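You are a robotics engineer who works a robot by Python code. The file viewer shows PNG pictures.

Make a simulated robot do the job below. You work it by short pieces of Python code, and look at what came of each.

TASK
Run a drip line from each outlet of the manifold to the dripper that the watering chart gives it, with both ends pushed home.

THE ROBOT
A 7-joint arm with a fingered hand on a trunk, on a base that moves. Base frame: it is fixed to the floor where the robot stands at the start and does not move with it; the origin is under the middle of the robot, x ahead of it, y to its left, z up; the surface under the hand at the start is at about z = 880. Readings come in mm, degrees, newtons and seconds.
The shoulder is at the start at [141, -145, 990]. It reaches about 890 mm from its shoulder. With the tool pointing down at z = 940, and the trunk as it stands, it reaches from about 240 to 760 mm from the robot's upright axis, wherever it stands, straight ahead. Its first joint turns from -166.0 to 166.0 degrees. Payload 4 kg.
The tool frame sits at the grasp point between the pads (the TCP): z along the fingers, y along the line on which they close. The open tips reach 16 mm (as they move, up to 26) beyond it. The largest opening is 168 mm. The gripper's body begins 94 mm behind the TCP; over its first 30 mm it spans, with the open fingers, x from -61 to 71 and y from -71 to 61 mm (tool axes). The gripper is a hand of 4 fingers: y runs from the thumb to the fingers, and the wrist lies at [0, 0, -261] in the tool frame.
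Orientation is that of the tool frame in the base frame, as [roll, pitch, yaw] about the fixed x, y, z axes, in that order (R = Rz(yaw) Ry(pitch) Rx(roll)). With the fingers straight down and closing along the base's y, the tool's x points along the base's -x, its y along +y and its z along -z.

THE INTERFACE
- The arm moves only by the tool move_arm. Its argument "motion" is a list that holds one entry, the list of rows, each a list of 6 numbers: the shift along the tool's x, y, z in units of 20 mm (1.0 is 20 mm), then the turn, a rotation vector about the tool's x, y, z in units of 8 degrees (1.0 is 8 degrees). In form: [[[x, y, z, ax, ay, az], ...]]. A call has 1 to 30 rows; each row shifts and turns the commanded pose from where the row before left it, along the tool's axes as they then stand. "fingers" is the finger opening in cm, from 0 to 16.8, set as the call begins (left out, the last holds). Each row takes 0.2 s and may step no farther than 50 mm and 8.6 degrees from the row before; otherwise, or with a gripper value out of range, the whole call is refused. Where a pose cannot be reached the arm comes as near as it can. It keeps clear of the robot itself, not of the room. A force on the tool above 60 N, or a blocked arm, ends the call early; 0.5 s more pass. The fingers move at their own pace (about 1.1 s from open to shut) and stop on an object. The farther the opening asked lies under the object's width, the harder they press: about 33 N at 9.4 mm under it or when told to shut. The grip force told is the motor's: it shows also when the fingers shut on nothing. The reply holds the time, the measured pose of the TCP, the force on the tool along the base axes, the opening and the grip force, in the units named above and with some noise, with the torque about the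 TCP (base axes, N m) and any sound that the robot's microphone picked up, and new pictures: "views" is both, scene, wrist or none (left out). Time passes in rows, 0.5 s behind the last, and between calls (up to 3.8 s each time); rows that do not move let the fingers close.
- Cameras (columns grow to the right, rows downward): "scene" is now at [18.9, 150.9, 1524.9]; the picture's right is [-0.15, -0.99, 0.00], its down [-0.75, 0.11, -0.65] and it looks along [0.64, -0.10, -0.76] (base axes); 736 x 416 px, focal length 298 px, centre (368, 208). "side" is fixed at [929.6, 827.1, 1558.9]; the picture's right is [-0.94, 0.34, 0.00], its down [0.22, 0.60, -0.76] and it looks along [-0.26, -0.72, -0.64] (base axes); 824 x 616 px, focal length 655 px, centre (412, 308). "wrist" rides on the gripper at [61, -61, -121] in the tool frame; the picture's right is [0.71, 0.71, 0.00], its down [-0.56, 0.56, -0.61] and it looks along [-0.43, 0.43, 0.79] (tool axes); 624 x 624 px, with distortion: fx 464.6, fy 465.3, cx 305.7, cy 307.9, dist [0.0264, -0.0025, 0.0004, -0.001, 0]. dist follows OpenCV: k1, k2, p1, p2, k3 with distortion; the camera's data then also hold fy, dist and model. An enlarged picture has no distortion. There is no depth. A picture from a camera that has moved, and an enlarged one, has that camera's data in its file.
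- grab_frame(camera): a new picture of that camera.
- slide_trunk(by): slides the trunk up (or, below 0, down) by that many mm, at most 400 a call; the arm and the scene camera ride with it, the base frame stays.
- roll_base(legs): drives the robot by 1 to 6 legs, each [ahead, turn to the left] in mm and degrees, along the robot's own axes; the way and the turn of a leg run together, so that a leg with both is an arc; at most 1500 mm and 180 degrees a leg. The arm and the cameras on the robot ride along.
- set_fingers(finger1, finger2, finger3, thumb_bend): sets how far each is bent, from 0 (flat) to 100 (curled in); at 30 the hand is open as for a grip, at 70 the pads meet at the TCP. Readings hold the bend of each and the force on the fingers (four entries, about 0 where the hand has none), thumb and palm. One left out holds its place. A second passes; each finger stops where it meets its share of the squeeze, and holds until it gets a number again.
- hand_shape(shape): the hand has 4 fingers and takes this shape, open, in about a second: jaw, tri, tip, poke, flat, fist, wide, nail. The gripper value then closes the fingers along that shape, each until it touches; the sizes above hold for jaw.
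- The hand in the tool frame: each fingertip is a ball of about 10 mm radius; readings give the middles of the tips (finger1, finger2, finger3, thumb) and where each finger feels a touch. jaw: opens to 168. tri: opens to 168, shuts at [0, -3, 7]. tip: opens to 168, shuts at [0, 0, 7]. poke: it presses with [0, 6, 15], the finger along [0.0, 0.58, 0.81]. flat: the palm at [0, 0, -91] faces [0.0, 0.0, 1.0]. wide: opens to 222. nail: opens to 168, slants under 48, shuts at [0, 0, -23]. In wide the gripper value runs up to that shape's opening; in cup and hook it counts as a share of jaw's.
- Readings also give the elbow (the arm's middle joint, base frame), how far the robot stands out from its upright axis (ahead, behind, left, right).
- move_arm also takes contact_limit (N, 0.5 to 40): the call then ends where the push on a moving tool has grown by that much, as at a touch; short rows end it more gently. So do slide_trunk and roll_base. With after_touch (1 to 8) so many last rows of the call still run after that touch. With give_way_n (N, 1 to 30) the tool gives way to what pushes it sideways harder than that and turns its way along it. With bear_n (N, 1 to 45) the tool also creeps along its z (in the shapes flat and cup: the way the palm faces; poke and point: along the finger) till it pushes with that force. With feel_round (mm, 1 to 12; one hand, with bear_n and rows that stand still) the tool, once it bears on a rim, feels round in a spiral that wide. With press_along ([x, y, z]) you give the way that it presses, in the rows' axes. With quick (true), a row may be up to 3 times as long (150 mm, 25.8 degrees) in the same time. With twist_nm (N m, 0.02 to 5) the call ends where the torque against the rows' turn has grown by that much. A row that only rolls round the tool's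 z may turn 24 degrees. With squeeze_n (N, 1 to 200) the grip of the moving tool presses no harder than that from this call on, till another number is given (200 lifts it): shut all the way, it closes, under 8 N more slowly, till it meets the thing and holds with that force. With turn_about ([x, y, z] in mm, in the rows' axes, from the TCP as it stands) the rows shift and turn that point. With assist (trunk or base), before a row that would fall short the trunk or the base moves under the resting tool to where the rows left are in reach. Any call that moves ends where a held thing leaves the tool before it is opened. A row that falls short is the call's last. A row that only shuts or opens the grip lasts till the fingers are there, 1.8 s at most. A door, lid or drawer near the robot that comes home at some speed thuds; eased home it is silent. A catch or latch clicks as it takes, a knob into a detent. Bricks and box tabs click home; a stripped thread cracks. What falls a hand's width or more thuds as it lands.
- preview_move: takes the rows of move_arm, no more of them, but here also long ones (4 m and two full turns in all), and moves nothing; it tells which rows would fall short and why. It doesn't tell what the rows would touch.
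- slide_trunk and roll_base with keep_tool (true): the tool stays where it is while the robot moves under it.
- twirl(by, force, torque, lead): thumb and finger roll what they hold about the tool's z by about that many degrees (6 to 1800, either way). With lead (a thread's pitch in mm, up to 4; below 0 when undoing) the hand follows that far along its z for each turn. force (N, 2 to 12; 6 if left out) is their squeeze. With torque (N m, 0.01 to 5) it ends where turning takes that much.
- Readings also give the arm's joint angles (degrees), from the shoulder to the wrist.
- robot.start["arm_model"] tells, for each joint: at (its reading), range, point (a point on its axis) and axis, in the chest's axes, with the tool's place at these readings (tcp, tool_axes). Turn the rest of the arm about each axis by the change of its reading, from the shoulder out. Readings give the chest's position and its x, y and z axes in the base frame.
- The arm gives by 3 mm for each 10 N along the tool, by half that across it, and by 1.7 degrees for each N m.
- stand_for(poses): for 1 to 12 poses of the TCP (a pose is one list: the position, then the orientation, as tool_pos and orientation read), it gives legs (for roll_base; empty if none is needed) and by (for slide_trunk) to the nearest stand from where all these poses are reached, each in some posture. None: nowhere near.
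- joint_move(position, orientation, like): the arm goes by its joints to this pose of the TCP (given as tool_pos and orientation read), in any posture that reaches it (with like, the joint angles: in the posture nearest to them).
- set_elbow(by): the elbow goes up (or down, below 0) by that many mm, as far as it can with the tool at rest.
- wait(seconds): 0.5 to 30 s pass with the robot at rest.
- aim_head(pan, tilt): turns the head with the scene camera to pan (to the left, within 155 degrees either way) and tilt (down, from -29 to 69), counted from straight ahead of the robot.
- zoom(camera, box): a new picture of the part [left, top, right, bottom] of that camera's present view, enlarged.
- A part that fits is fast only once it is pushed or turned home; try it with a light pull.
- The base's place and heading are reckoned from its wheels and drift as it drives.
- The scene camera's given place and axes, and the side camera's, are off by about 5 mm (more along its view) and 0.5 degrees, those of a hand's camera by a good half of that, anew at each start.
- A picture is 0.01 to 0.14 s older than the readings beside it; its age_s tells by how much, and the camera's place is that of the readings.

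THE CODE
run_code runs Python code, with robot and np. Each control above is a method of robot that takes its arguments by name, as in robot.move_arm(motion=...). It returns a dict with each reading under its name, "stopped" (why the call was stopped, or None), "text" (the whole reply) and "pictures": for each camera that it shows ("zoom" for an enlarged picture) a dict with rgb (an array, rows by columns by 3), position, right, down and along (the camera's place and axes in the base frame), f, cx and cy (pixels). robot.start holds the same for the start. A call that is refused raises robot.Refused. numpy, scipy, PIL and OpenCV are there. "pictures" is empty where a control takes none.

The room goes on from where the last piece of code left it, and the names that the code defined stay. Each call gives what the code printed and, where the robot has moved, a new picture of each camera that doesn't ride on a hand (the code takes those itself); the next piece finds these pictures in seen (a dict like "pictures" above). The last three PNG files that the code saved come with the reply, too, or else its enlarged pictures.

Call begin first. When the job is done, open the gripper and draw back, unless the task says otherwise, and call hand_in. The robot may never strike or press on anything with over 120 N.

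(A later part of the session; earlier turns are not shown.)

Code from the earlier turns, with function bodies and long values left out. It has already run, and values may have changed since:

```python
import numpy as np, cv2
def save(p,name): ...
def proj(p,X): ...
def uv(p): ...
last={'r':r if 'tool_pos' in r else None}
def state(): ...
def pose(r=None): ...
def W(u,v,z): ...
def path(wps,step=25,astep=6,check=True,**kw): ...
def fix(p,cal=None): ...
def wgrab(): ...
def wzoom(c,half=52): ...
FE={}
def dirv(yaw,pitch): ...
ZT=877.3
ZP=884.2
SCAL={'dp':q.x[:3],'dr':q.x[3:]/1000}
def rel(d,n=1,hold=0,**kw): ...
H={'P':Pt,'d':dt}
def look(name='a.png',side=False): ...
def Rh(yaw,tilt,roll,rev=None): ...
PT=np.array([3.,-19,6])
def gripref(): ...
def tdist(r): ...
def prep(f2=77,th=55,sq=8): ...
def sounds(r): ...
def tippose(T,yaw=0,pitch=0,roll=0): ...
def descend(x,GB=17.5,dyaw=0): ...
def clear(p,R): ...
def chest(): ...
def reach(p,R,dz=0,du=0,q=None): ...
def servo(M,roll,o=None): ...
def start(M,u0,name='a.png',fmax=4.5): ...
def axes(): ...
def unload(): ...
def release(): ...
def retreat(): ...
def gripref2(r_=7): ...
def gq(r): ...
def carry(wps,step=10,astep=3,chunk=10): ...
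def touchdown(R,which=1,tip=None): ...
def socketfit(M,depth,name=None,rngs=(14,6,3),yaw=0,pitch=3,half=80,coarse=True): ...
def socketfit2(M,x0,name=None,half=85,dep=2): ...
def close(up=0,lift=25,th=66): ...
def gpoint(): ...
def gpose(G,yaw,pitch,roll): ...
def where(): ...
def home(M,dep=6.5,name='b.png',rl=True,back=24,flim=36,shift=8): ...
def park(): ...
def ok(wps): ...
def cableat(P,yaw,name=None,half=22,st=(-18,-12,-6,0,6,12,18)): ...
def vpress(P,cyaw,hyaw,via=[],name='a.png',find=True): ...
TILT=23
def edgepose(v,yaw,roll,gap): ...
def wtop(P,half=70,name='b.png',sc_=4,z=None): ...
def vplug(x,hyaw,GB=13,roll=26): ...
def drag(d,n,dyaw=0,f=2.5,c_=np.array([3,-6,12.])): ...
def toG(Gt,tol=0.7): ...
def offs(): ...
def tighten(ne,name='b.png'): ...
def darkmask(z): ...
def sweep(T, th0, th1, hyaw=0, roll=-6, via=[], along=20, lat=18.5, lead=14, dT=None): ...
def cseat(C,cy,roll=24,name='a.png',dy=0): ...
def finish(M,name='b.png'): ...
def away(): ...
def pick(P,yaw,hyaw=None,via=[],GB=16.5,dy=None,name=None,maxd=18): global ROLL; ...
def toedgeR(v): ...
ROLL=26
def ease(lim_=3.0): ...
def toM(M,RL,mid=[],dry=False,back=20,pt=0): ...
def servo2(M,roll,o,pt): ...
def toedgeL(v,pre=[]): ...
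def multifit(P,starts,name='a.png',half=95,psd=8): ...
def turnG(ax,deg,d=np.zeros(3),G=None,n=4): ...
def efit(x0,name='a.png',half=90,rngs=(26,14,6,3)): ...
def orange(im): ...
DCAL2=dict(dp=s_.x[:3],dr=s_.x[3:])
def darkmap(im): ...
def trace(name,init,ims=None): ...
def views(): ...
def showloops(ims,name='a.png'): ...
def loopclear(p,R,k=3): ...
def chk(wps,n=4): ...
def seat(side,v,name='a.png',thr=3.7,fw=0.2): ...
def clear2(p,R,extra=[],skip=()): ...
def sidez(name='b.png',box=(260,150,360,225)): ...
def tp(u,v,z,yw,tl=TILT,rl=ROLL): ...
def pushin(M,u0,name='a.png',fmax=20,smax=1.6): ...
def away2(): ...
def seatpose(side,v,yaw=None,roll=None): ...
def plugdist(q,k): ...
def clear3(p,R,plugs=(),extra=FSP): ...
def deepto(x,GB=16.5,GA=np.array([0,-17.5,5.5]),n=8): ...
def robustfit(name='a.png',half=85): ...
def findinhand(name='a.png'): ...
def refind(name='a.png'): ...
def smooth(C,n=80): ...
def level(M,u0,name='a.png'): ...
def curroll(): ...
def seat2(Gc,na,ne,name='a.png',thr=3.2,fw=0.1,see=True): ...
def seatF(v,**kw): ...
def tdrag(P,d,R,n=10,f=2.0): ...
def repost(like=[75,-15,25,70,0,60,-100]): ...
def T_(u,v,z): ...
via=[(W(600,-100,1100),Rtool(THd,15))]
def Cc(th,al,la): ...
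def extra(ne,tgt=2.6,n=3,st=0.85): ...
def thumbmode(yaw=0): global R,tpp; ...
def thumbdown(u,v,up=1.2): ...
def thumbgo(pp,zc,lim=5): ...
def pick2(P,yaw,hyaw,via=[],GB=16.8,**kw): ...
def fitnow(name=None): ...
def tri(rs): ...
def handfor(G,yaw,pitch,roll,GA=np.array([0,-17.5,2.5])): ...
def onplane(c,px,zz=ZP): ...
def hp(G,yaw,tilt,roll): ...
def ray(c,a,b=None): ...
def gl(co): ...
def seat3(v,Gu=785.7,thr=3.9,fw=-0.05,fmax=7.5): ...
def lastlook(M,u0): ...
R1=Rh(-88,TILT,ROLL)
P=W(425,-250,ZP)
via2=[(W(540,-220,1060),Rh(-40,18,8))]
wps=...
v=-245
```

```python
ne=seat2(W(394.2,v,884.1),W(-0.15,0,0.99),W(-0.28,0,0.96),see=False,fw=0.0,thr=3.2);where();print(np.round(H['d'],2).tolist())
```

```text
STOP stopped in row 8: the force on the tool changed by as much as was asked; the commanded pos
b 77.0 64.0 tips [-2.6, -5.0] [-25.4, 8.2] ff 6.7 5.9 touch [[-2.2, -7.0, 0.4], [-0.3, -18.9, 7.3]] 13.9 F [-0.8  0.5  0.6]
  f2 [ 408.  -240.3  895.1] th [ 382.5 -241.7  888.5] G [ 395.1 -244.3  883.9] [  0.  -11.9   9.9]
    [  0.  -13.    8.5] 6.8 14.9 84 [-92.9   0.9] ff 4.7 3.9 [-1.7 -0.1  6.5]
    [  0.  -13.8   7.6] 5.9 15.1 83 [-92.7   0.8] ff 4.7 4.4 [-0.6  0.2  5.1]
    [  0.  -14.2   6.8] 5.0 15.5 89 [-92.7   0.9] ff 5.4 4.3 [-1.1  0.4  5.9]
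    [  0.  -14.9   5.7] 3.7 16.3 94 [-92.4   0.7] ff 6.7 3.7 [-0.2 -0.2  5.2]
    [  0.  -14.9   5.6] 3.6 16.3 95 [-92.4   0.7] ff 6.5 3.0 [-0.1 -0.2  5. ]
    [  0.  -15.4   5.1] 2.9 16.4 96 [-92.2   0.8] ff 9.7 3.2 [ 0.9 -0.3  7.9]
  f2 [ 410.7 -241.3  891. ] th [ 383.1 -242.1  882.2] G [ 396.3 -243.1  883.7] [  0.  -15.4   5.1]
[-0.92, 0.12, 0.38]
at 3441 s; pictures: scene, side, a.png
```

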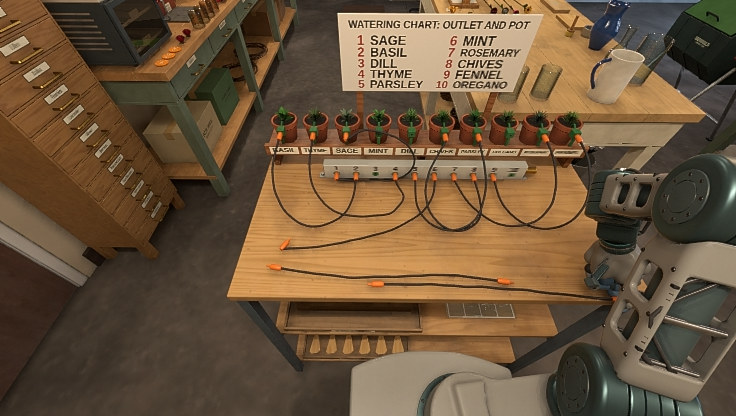

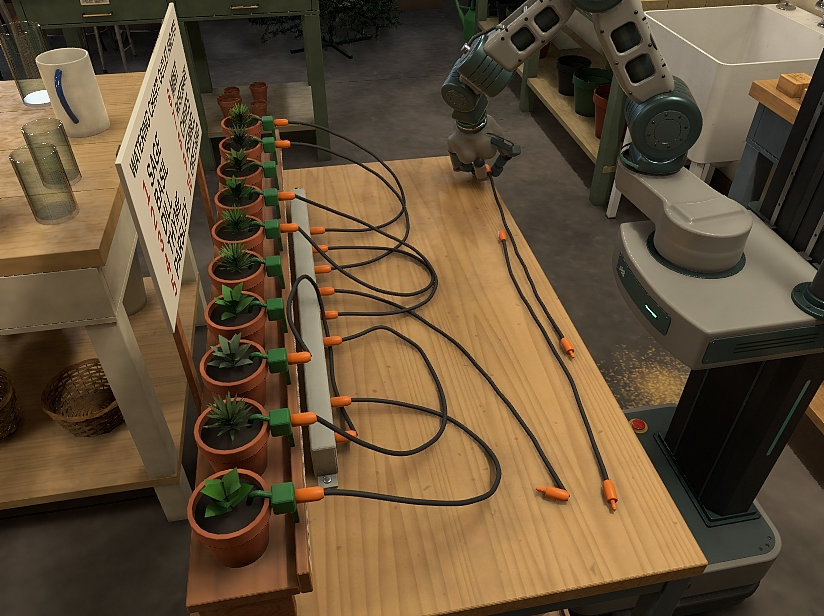

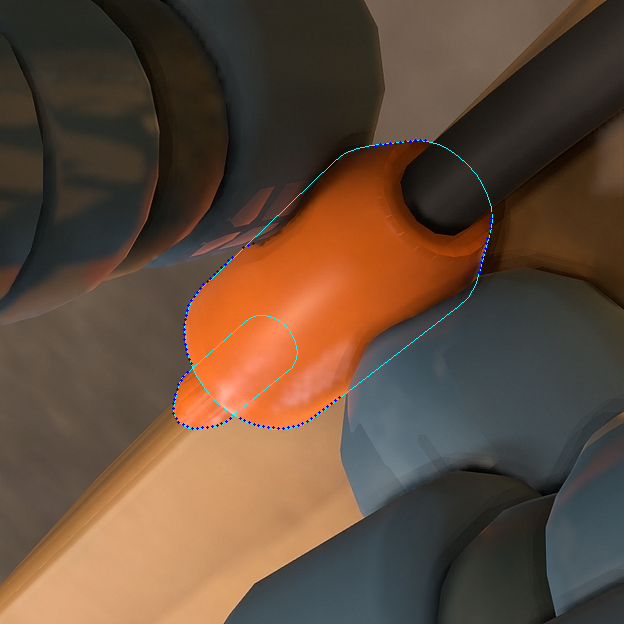

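```python
ease();o=tighten(ne);print(np.round(H['d'],2).tolist())
M=FE['M10'];pt=4
for RL in (4,10):
    mid=[gpose(W(405,-243,935),-92,6,14),gpose(W(500,-225,975),-72,10,12),gpose(W(600,-175,1005),-45,10,10),gpose(W(675,-110,985),-20,8,12),gpose(W(705,-100,935),-6,6,RL+2)]
    print(RL);chk(mid+[tippose(M+W(-42,0,4),0,pt,RL),tippose(M+W(-20,0,0),0,pt,RL),tippose(M+W(8,0,0),0,pt,RL),tippose(M+W(22,0,0),0,pt,RL)])
```

```text
eased [-0.5  0.4  3.3]
b 78.0 63.0 tips [-4.2, -5.5] [-29.2, 8.9] ff 8.2 4.5 touch [[2.3, -10.5, 1.1], [-1.3, -23.4, 4.5]] 13.8 F [0.9 1.5 3.9]
b 78.0 65.0 tips [-5.2, -5.0] [-27.3, 11.1] ff 5.5 3.6 touch [[1.3, -10.3, -2.1], [0.7, -21.8, 6.0]] 14.1 F [0.2 0.1 3.2]
b 77.0 66.0 tips [-3.9, -5.4] [-26.3, 11.7] ff 6.4 6.4 touch [[0.1, -9.0, -1.9], [0.2, -21.4, 4.8]] 14.1 F [-0.8  0.8  2.2]
b 77.0 66.0 tips [-3.5, -5.1] [-24.9, 10.5] ff 14.5 13.1 touch [[0.6, -8.8, -0.7], [-0.6, -20.1, 6.1]] 13.2 F [-1.7  0.4  2.7]
b 77.0 66.0 tips [-3.2, -3.7] [-23.6, 10.5] ff 12.6 12.5 touch [[-0.3, -7.8, -0.8], [-0.7, -18.9, 6.0]] 13.0 F [ 0.5 -0.5 -0.8]
b 77.0 66.0 tips [-3.2, -3.7] [-23.6, 10.5] ff 12.5 12.5 touch [[0.0, -9.0, -1.1], [0.2, -18.9, 6.3]] 12.4 F [-0.2 -0.1  0.1]
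fit 75 77 tries 19 yaw,pitch [-89.9   1.6] G [ -0.  -13.    6.8] GB 16.4 offs 3.0 d [-0.92, 0.15, 0.35]
  f2 [ 404.5 -241.3  903.3] th [ 381.1 -242.6  895. ] G [ 392.3 -243.4  896.1] [ -0.  -13.    6.8]
gq [-5.8  2.6] offs 3.0
[-0.92, 0.15, 0.35]
4
    ((36.9, (40, 0, -39), 'table'), (123, 'c9', (0, 47, -70)))
    ((72.3, (40, 0, -39), 'table'), (87, 'c9', (0, 46, -38)))
    ((107.9, (40, 0, -39), 'table'), (65, 'c7', (0, -2, -3)))
    ((108.5, (0, 46, -38), 'manifold'), (34, 'c7', (0, -24, 11)))
    ((66.5, (40, 0, -39), 'table'), (28, 'c7', (0, -58, -45)))
    ((38.5, (40, 0, -39), 'table'), (12, 'c7', (0, -58, -45)))
    ((25.8, (-40, 0, -42), 'manifold'), (15, 'c7', (0, -58, -45)))
    ((3.3, (-28, 0, -33), 'manifold'), (16, 'c9', (0, 20, -20)))
    ((-7.8, (-16, 0, -25), 'manifold'), (17, 'c9', (0, 20, -20)))
OK
10
    ((36.9, (40, 0, -39), 'table'), (123, 'c9', (0, 47, -70)))
    ((72.3, (40, 0, -39), 'table'), (87, 'c9', (0, 46, -38)))
    ((107.9, (40, 0, -39), 'table'), (65, 'c7', (0, -2, -3)))
    ((108.5, (0, 46, -38), 'manifold'), (34, 'c7', (0, -24, 11)))
    ((63.8, (40, 0, -39), 'table'), (23, 'c5', (0, 46, -38)))
    ((35.9, (40, 0, -39), 'table'), (16, 'c7', (0, -58, -45)))
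    ((24.7, (-40, 0, -42), 'manifold'), (16, 'c9', (0, 20, -20)))
    ((2.0, (-28, 0, -33), 'manifold'), (12, 'c9', (0, 20, -20)))
    ((-8.0, (-16, 0, -25), 'manifold'), (13, 'c9', (0, 20, -20)))
OK
at 3453 s; pictures: scene, side, b.png
```

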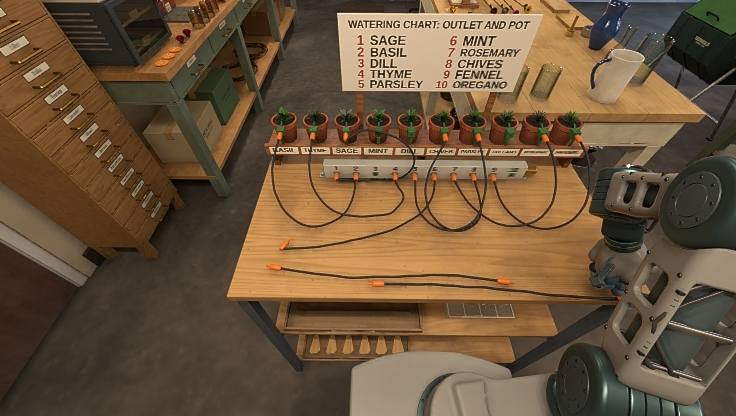

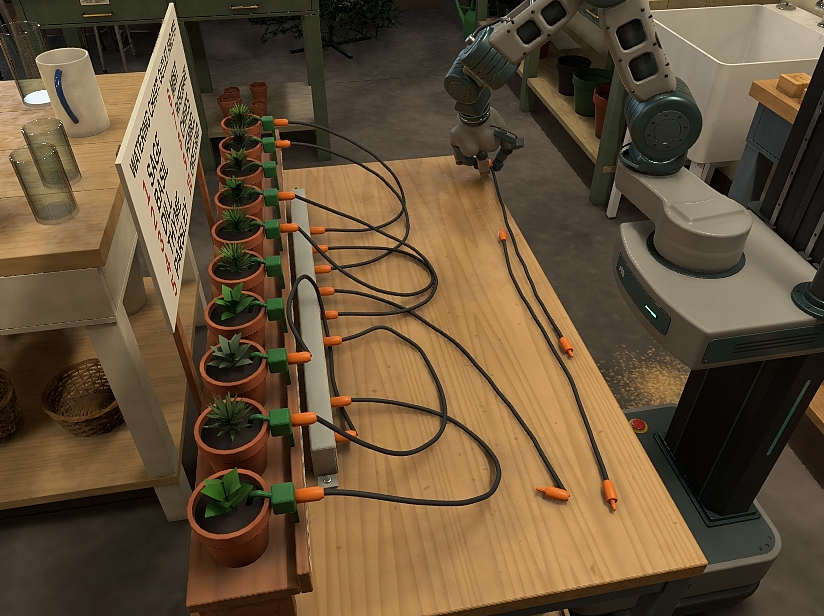

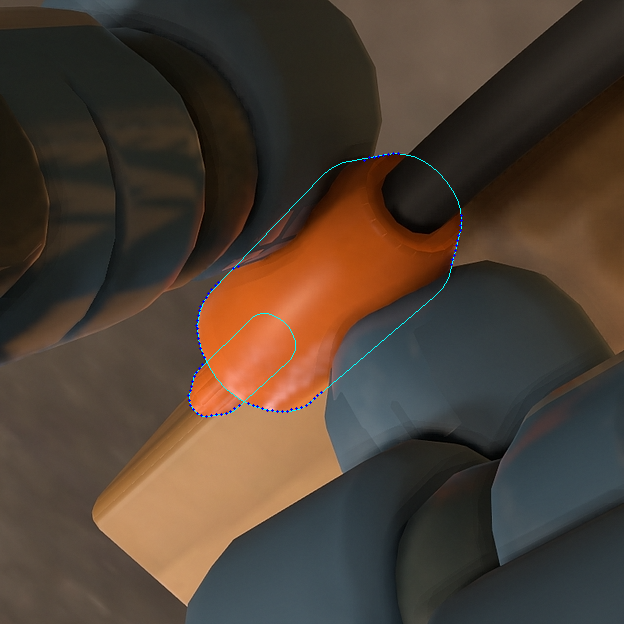

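```python
RL=4
mid=[gpose(W(405,-243,935),-92,10,14),gpose(W(500,-225,975),-72,17,12),gpose(W(600,-175,1005),-48,18,10),gpose(W(675,-110,985),-24,14,10),gpose(W(705,-100,935),-6,6,RL+2)]
wps=mid+[tippose(M+W(-42,0,4),0,pt,RL),tippose(M+W(-20,0,0),0,pt,RL)]
if chk(wps):
    carry(mid[:4]);state();o=fitnow();print(np.round(H['d'],2).tolist());sidez('c.png',(280,140,620,400))
```

```text
((36.0, (40, 0, -39), 'table'), (122, 'c9', (0, 47, -70)))
    ((67.8, (40, 0, -39), 'table'), (87, 'c9', (0, 46, -38)))
    ((100.9, (40, 0, -39), 'table'), (65, 'c7', (0, -2, -3)))
    ((107.1, (40, 0, -39), 'table'), (34, 'c7', (0, -24, 11)))
    ((66.5, (40, 0, -39), 'table'), (28, 'c7', (0, -58, -45)))
    ((38.5, (40, 0, -39), 'table'), (12, 'c7', (0, -58, -45)))
    ((25.8, (-40, 0, -42), 'manifold'), (15, 'c7', (0, -58, -45)))
OK
  c [ 452.4 -263.   958.3] ff 12.3 12.4 13.5 [-4.6  2.1] F [-0.1  1.  -0.6]
  c [ 544.1 -232.6  994.1] ff 12.3 12.5 12.9 [-4.5  3.3] F [ 0.7 -0.4 -0.4]
  c [ 635.3 -178.2 1011.2] ff 12.3 12.2 13.7 [-5.7  3.4] F [0.1 0.2 0.2]
  c [ 698.8 -121.2  993.8] ff 12.2 12.3 13.8 [-5.8  3.1] F [-0.3  0.4 -0.6]
   G [  0.  -12.8   7. ] offs 3.1 GB 16.5 93 [-23.3  15.4] b 76.0 66.0 [-1.6, -4.3] [-23.6, 10.5] ff 12.2 12.1 [-0.4  0.3 -0.2]
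[-0.93, 0.16, 0.33]
at 3464 s; pictures: scene, side, c.png
```

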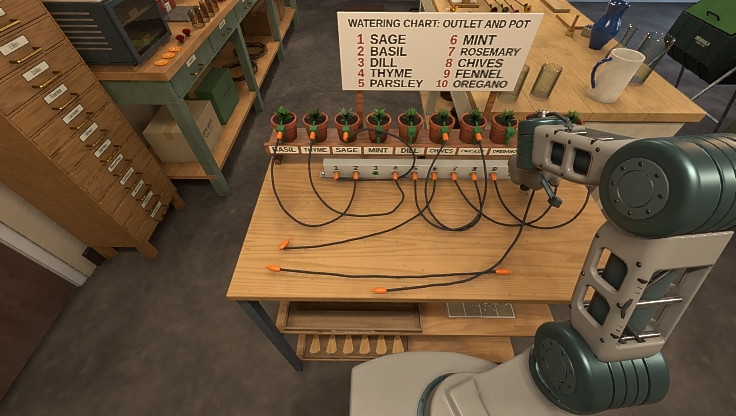

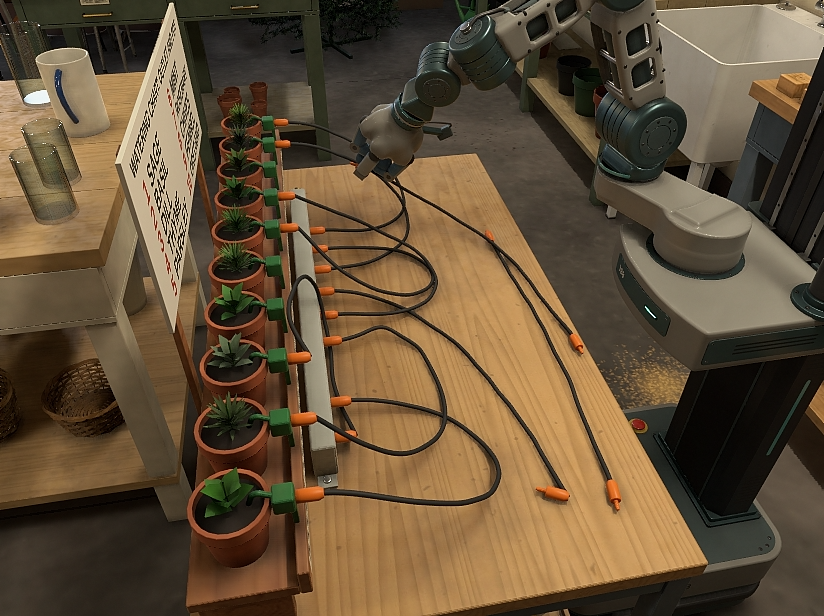

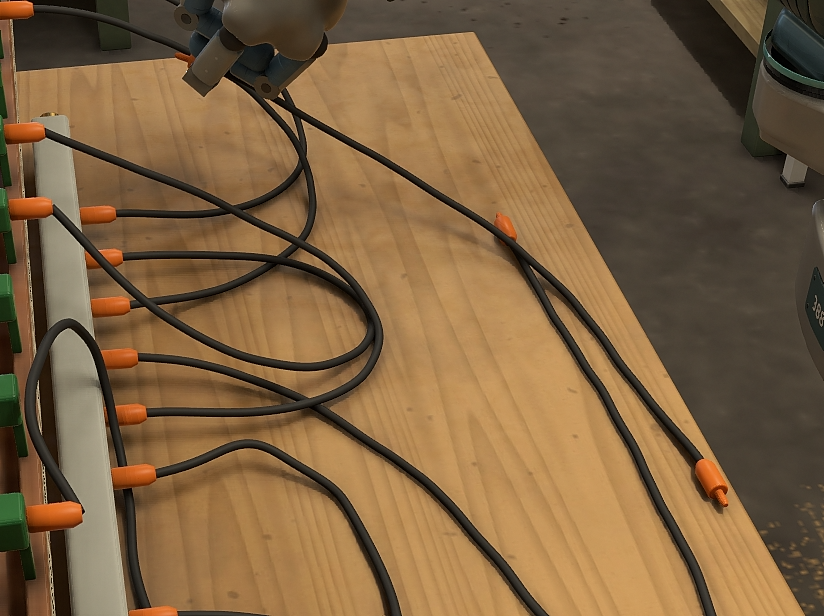

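```python
o=toM(M,RL,[gpose(W(712,-100,940),-8,6,RL+2)],pt=pt);print(o['hs'],offs(),np.round(H['d'],2).tolist(),last['r']['finger forces'],last['r']['joint angles']);sidez('c.png',(280,140,620,400))
```

```text
[(65.9, (-16, 0, -25), 'manifold'), (39.7, (40, 0, -39), 'table'), (24.9, (-40, 0, -42), 'manifold'), (0.6, (-28, 0, -33), 'manifold')] OK
  c [ 743.7 -106.5  914.5] ff 11.9 12.0 13.5 [-5.9  5. ] F [-0.   0.7 -0.1]
  c [ 765.5 -109.2  900.3] ff 12.3 11.8 13.3 [-5.8  4.3] F [-0.9 -0.2  0.5]
inhand tip [-26.5  -8.9  16. ] yaw,pitch [-1.9  4.7] GB 17.6 G-c [1.  0.2 2.9] n 74 73
 hole-M [-0.  -0.6  0. ] 0.9 tip-hole [-19.3   0.5  -0.9]
0.899787425994873 2.6 [-0.94, 0.13, 0.32] [0.0, 11.7, 0.0, 0.0, 11.8, 0.1] [66.6, -56.6, 33.0, 95.5, 3.2, 27.1, -93.4]
at 3474 s; pictures: scene, side, b.png, c.png
```

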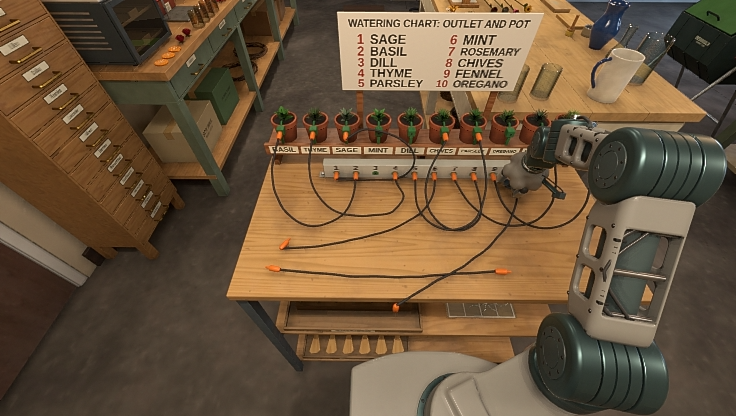

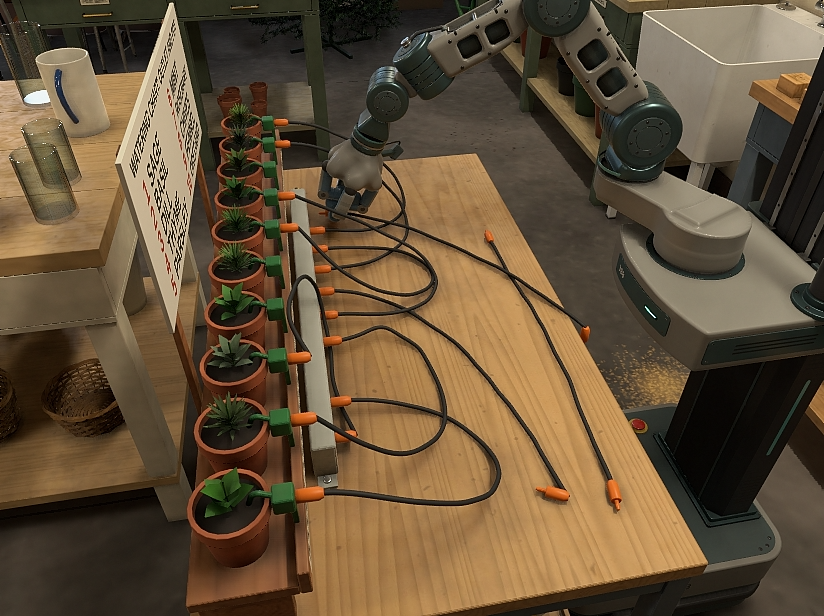

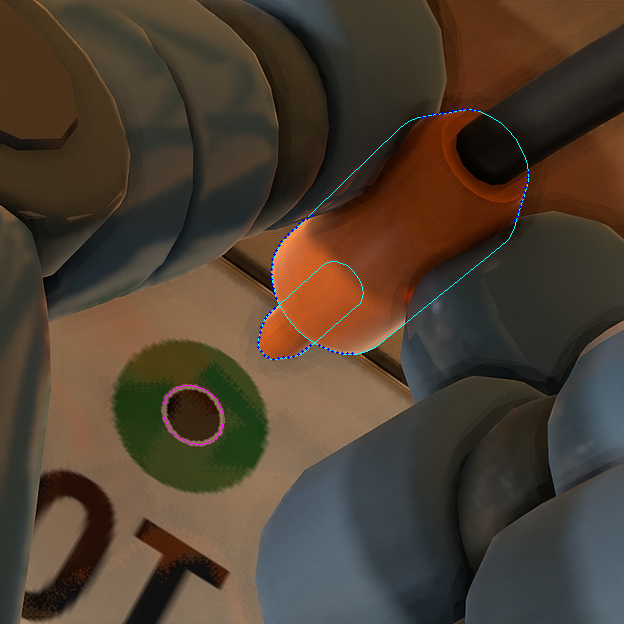

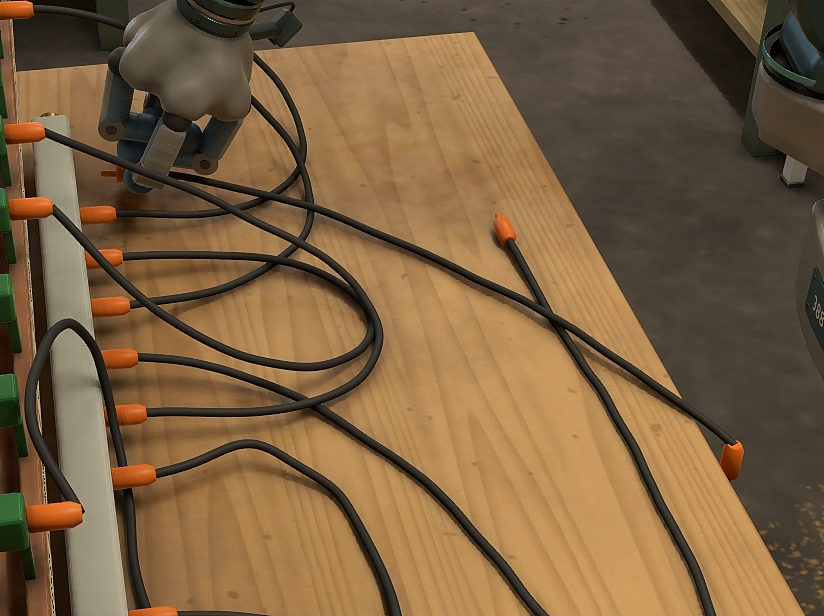

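```python
o,u0=servo2(M,RL,o,pt);u0=lastlook(M,u0);o,dep=level(M,u0,name='b.png');print(last['r']['finger forces'],offs())
```

```text
inhand tip [-27.   -8.9  16.1] yaw,pitch [-1.   5.3] GB 17.6 G-c [1.3 0.8 3.8] n 79 78
 hole-M [-0.  -1.2  0.5] 0.89 tip-hole [-14.8   0.8   0.2]
  tip-hole [-10.4  -0.7   0.8] 0.9 85 [-1.6  6.7]
  tip-hole [-4.2 -0.1  1. ] 0.7 84 [-2.4  7.9]
  last [-3.4 -0.1  1.9] 0.66 86 [-2.2  8.5]
b 76.0 68.0 tips [-0.9, -2.2] [-19.6, 9.5] ff 6.7 7.7 touch [[0.5, -5.6, -0.8], [-0.1, -16.5, 7.4]] 13.7 F [-2.  -0.9 -1.5]
  depth [ 6.   2.5 -2.7] [0.5 8.2] 20 [-1.6 -1.1 -0.6]
  depth [ 7.8  2.9 -2.4] [0.8 5.2] 19 [-1.4 -0.6 -1.8]
  depth [11.3  3.4 -4.7] [-1.7  3.8] 20 [-1.7 -1.9 -0.6]
  depth [11.3  1.9 -5.5] [-4.9  2.1] 31 [-1.5 -0.5 -2.8]
[0.0, 6.4, 0.0, 0.0, 8.3, 0.1] 11.5
at 3489 s; pictures: scene, side, b.png
```

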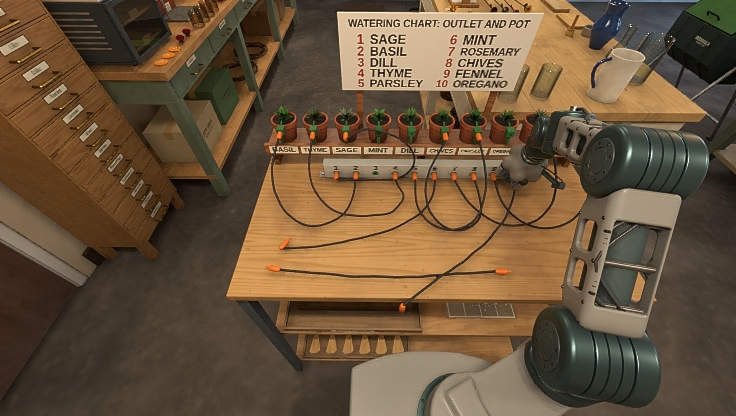

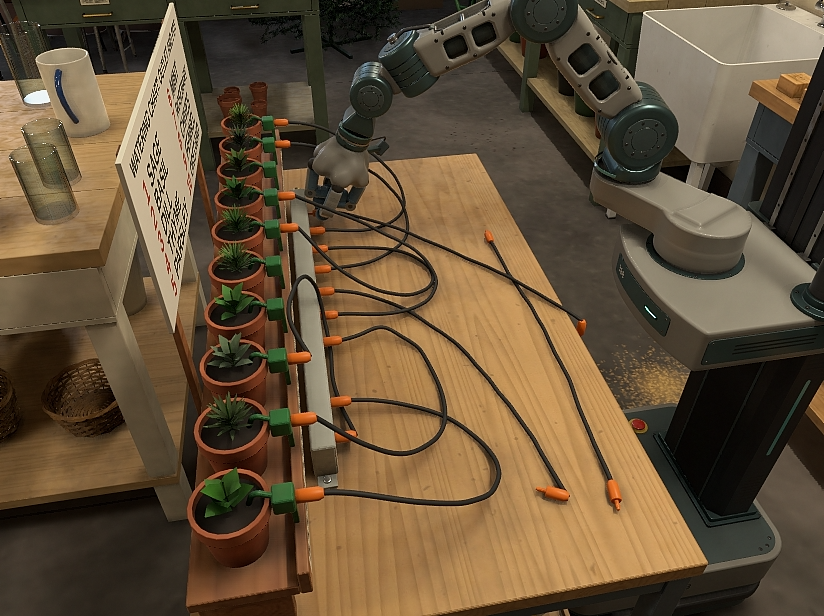

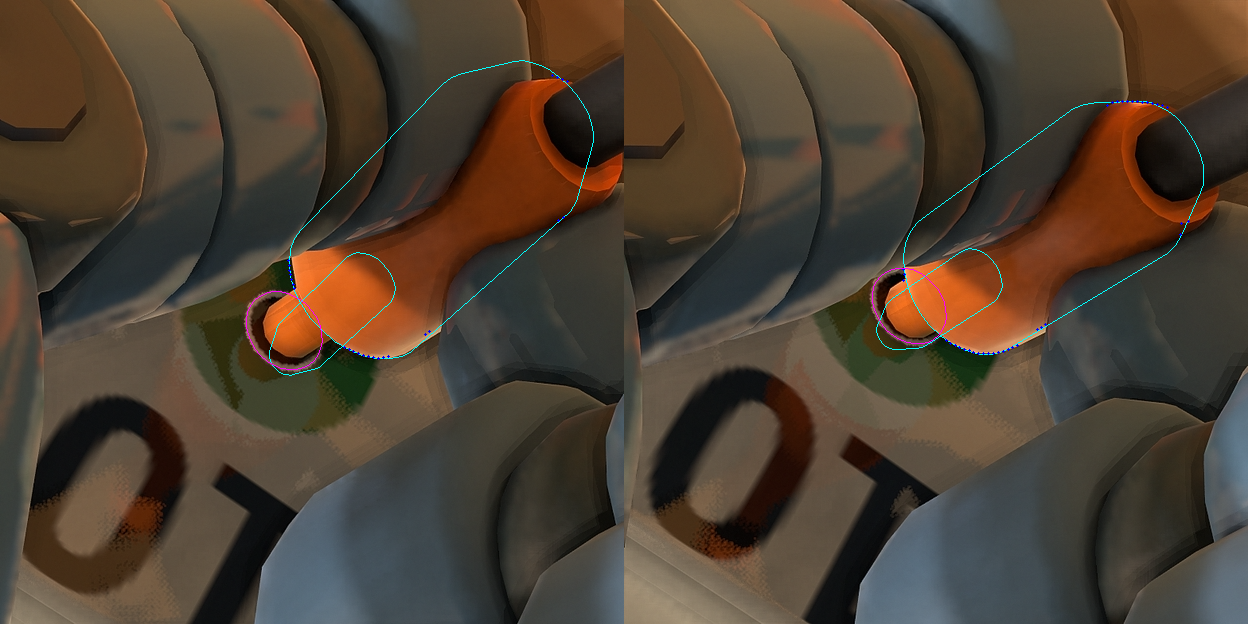

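```python
p0=pose()[0];F=uv(np.array(last['r']['contact_force']))
for i in range(6):
    r=rel(W(1.6,np.clip(0.35*F[1],-1,1),np.clip(0.4*F[2],-1.2,1.2)),2,hold=2);F=uv(np.array(r.get('mean force',r['contact_force'])))
    print(uv(pose()[0]-p0),F,r['finger forces'],r['bend'],tdist(r),sounds(r))
    if F[0]<-7 or not tdist(r) or r['finger forces'][0]>2 or r['finger forces'][4]<4: break
w=fix(wgrab());z=wzoom(proj(w,M+W(-8,0,0)),75);save(z['rgb'],'a.png')
```

```text
[ 0.4 -0.4  0.4] [-2.6 -0.8 -1.4] [0.1, 6.5, 0.0, 0.0, 8.1, 0.0] [88.0, 75.0, 100.0, 68.0] 14.0 []
[ 0.8 -0.5 -0.5] [-4.  -0.5 -1.6] [0.0, 6.8, 0.1, 0.0, 7.9, 0.1] [88.0, 75.0, 100.0, 68.0] 13.8 []
[ 1.8 -0.9 -1. ] [-4.7 -0.2 -1.2] [0.0, 6.8, 0.0, 0.0, 7.9, 0.0] [88.0, 75.0, 100.0, 68.0] 14.4 []
[ 3.7 -0.9 -1.6] [-6.3 -0.2 -0.9] [0.0, 6.7, 0.1, 0.0, 8.0, 0.1] [88.0, 76.0, 100.0, 68.0] 14.1 []
[ 5.5  0.2 -0.5] [-7.3 -0.8 -0.8] [0.1, 6.6, 0.1, 0.1, 8.3, 0.1] [88.0, 76.0, 100.0, 68.0] 13.7 []
at 3494 s; pictures: scene, side, a.png
```

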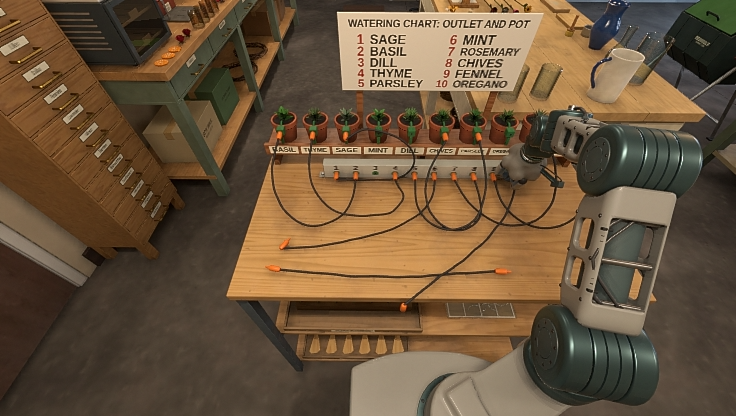

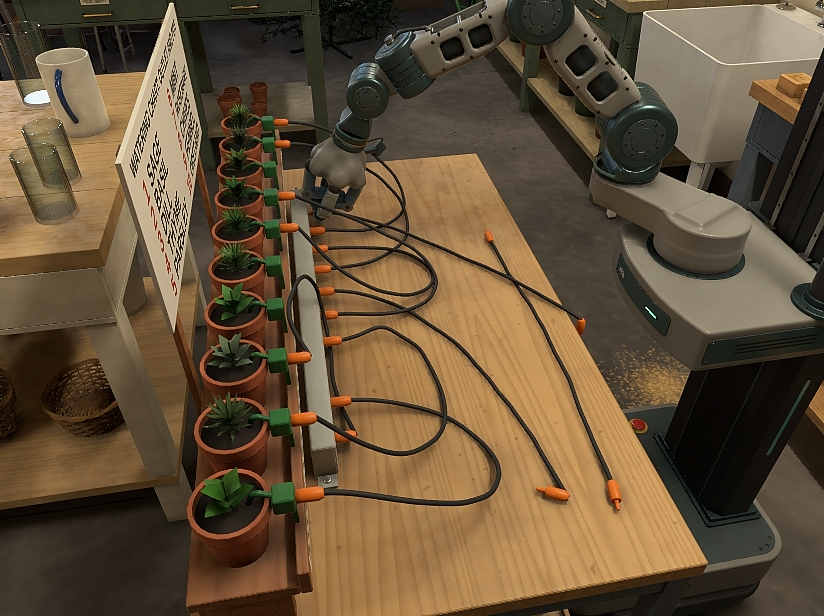

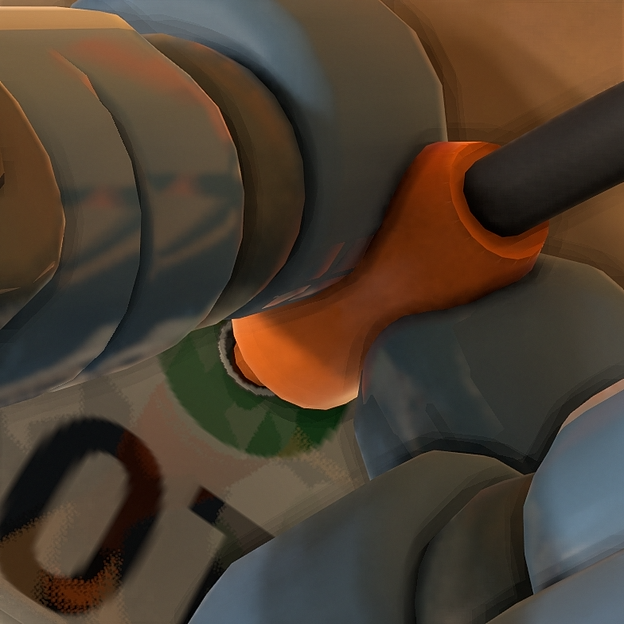

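```python
r=rel(W(1.6,-0.2,-0.3),2,hold=2);print(uv(pose()[0]-p0),uv(np.array(r['contact_force'])),r['finger forces'],tdist(r))
snap=home(M,7.5,shift=10)
```

```text
[ 9.1 -0.5 -2.4] [-2.2 -2.3 -1.3] [0.0, 5.3, 0.0, 0.0, 7.1, 0.0] 14.2
socket: face-M [-6.  -0.7 -1.4] yaw,pitch [0.1 2.7] n 99 98
  to taper [-2.4 -0.6 -5. ]
b 76.0 68.0 tips [-2.0, -2.9] [-20.9, 11.0] ff 10.5 12.1 touch [[-2.0, -7.1, 0.7], [-3.8, -16.7, 8.1]] 12.3 F [-1.7 -2.4 -0.1]
   [0.2 0.5 0. ] F [-5.7 -1.2  0.8] [0.1, 13.5] 12.2 []
   [ 0.6 -2.1  0.3] F [-11.7   0.6   0.1] [0.0, 17.0] 13.9 []
   [ 2.6 -0.5 -0.8] F [-15.9   0.3   1.3] [0.0, 16.7] 12.3 []
   [ 1.9 -1.  -1.9] F [-16.6   0.5   0.9] [0.0, 16.5] 13.0 []
   [ 2.  -1.7 -0.4] F [-17.3   0.7   1.2] [0.0, 18.5] 12.5 []
   [ 6.9 -0.5  0.2] F [-12.7  -0.3   0.6] [0.0, 16.0] 12.8 ['heard: snap']
   [ 7.1 -0.6  0.4] F [-16.5   0.1   1.1] [0.0, 17.1] 13.4 []
socket: face-M [ 0.1 -1.3 -0.4] yaw,pitch [-1.8  1. ] n 117 115
SNAP
at 3521 s; pictures: scene, side, b.png
```

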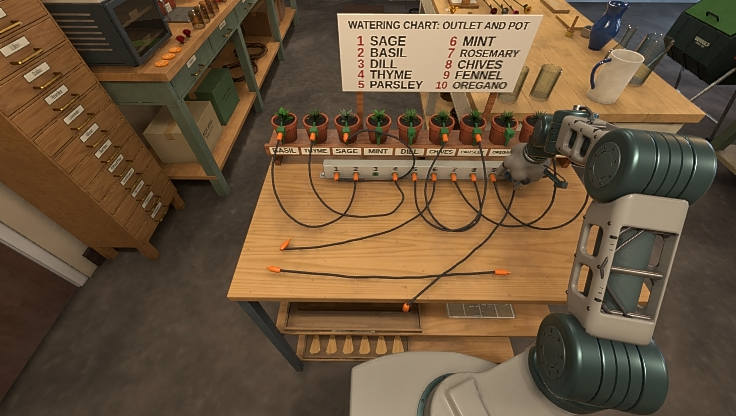

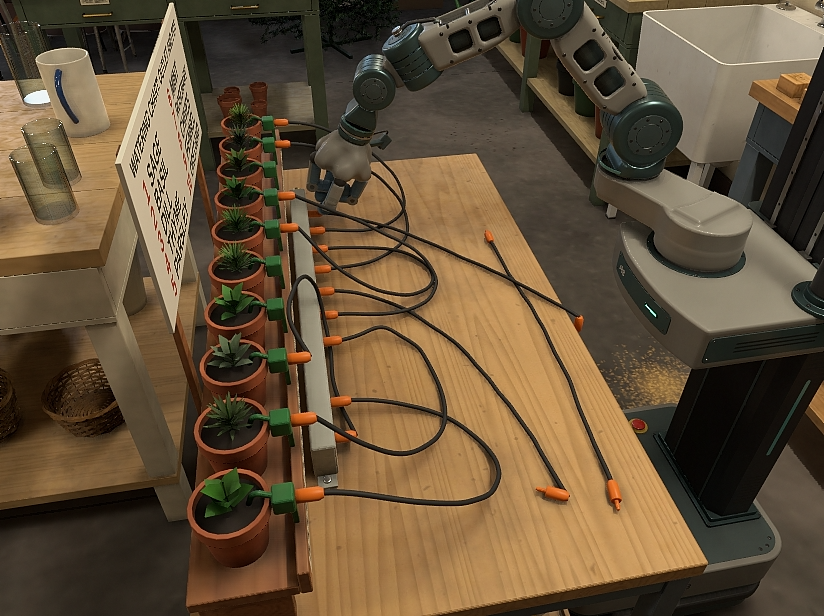

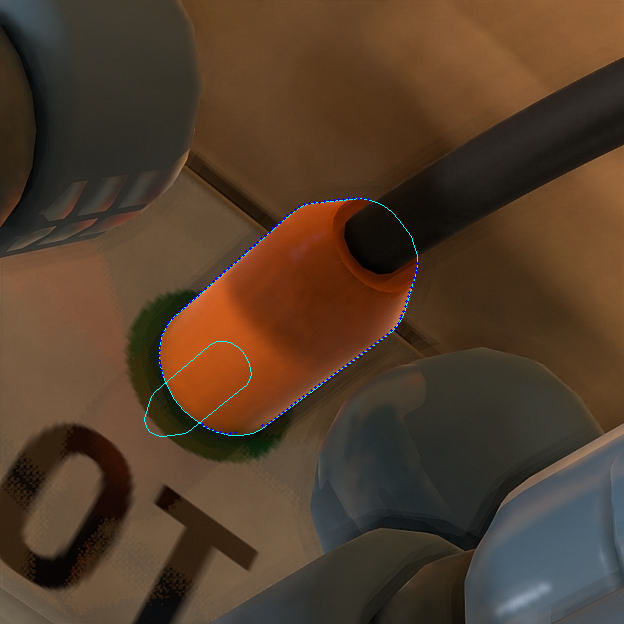

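```python
for d_ in (W(-5,8,22),W(-15,14,30),W(-25,8,45),W(-20,0,40)):
    r=rel(d_,5,contact_limit=4)
    if r['stopped']: break
print(last['r']['finger forces'])
if not r['stopped']:
    park();z=look('a.png');zs=sidez('c.png',(520,270,640,360))
    zz=robot.zoom(camera='scene',box=[365,270,465,326])['pictures']['zoom'];save(zz['rgb'],'b.png')
```

```text
[0.0, 0.0, 0.0, 0.1, 0.0, 0.0]
at 3533 s; pictures: scene, side, a.png, c.png, b.png
```

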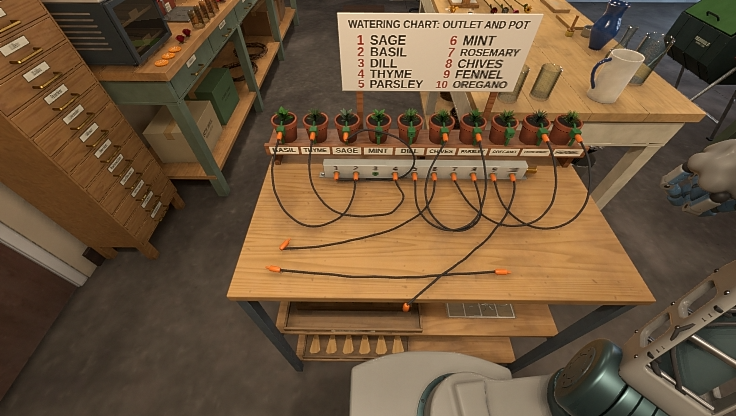

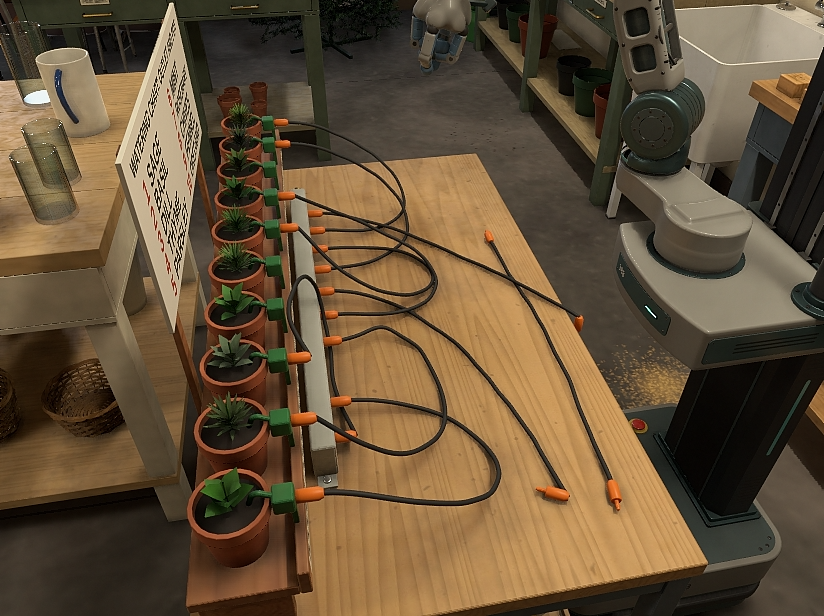

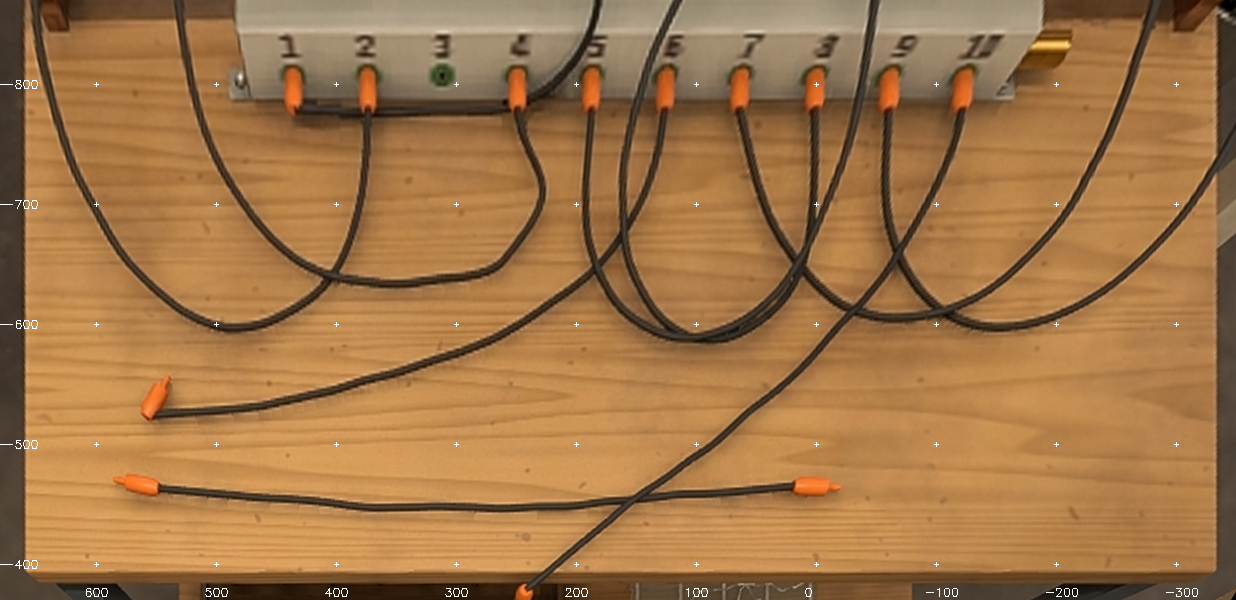

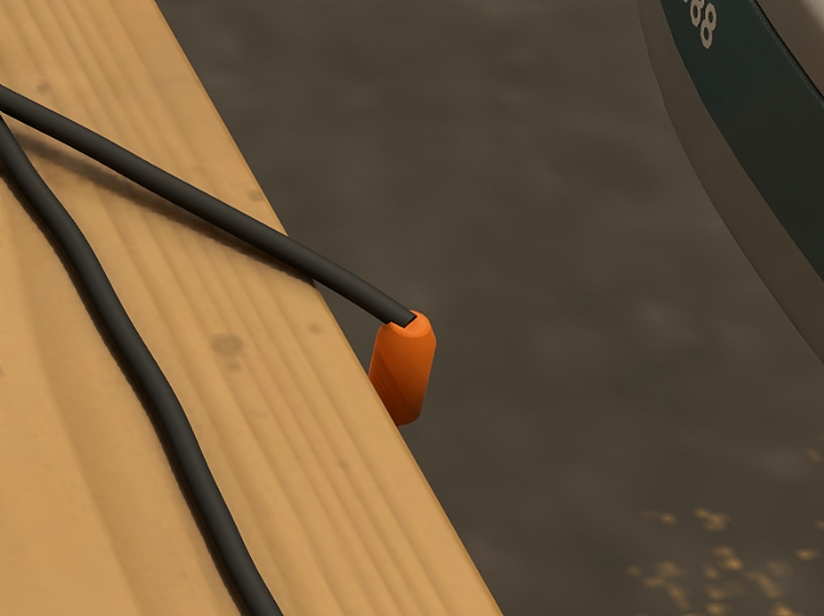

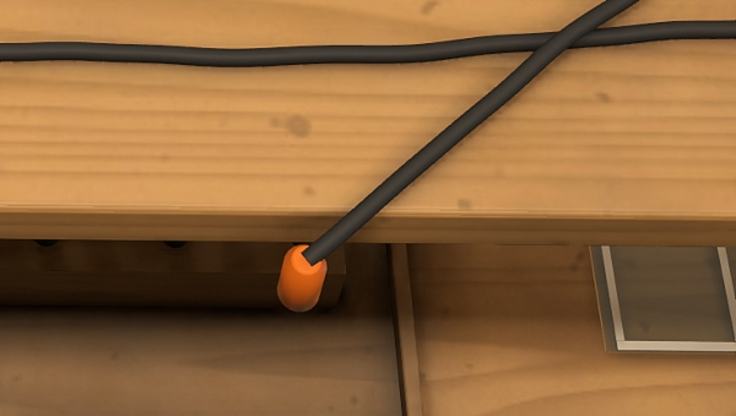

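```python
zsf=fix(zs,DCAL2);zzf=fix(zz,SCAL)
tail=tri([ray(zsf,(411,322)),ray(zzf,(308,256))]);face=tri([ray(zsf,(393,408)),ray(zzf,(298,294))]);print(uv(tail),uv(face),np.linalg.norm(tail-face))
Gh=tail+(face-tail)/np.linalg.norm(face-tail)*10.5;print(uv(Gh));GA=np.array([0,-18.5,1.5])
thumbmode(0);prep(78,56,8)
for yaw,tl,rl in ((-4,5,12),(-4,15,12),(0,10,20),(0,20,26),(0,-5,12)):
    R1=Rh(yaw,tl,rl);p1=Gh-R1@GA
    print(yaw,tl,rl,clear(p1,R1),ok(via+[(W(520,150,1080),Rh(0,15,5)),(p1+[0,0,60],R1),(p1,R1)]))
```

```text
[380.1 241.3 877.3] [379.2 241.2 849.6] 27.74670740867271
[379.7 241.3 866.8]
-4 5 12 (1.9, (-16, 0, -25), 'table') OK
-4 15 12 (4.0, (-16, 0, -25), 'table') OK
0 10 20 (-0.4, (-16, 0, -25), 'table') OK
0 20 26 (-1.1, (-16, 0, -25), 'table') OK
0 -5 12 (-0.9, (-16, 0, -25), 'table') OK
at 3538 s; pictures: scene, side
```

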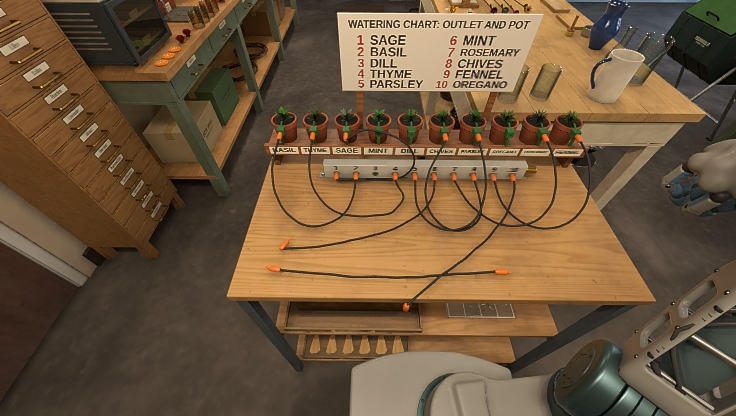

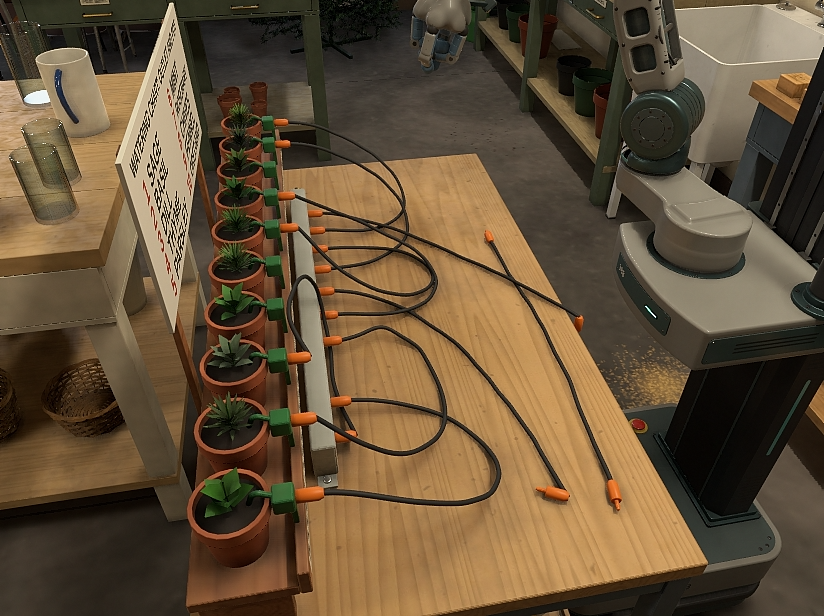

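```python
R1=Rh(-2,12,13);p1=Gh-R1@GA
wps=via+[(W(520,150,1080),Rh(0,15,5)),(p1+W(-3,0,90),R1),(p1+W(-3,0,35),R1)]
if chk(wps):
    path(wps);state();print(last['r']['joint angles'])
    w=wgrab();save(w['rgb'],'b.png')
    try: x=efit(np.r_[face,180,-88],'a.png',half=80,rngs=(40,26,14,6,3))
    except Exception as e: print(e)
    wtop(W(385,235,ZT),50,'c.png',6,z=ZT)
```

```text
((220.4, (-40, 0, -42), 'drip'), (140, 'c7', (0, -24, 11)))
    ((217.9, (40, 0, -39), 'table'), (170, 'c5', (0, -24, 11)))
    ((91.3, (0, 46, -38), 'table'), (175, 'c8', (0, -24, 11)))
    ((37.8, (0, 46, -38), 'table'), (167, 'c6', (-40, 0, -42)))
OK
[38.7, -124.4, 5.9, 137.5, 18.4, 48.1, -13.4]
  f2 [376.5 255.3 903.8] th [376.1 218.7 900.4] G [379.7 239.8 884.9] [  0.  -15.   17.3]
[379.6 241.4 851.4] [180.2 -89.8] 118 GB 33.93595171808979 offs 17.7
at 3546 s; pictures: scene, side, b.png, a.png, c.png
```

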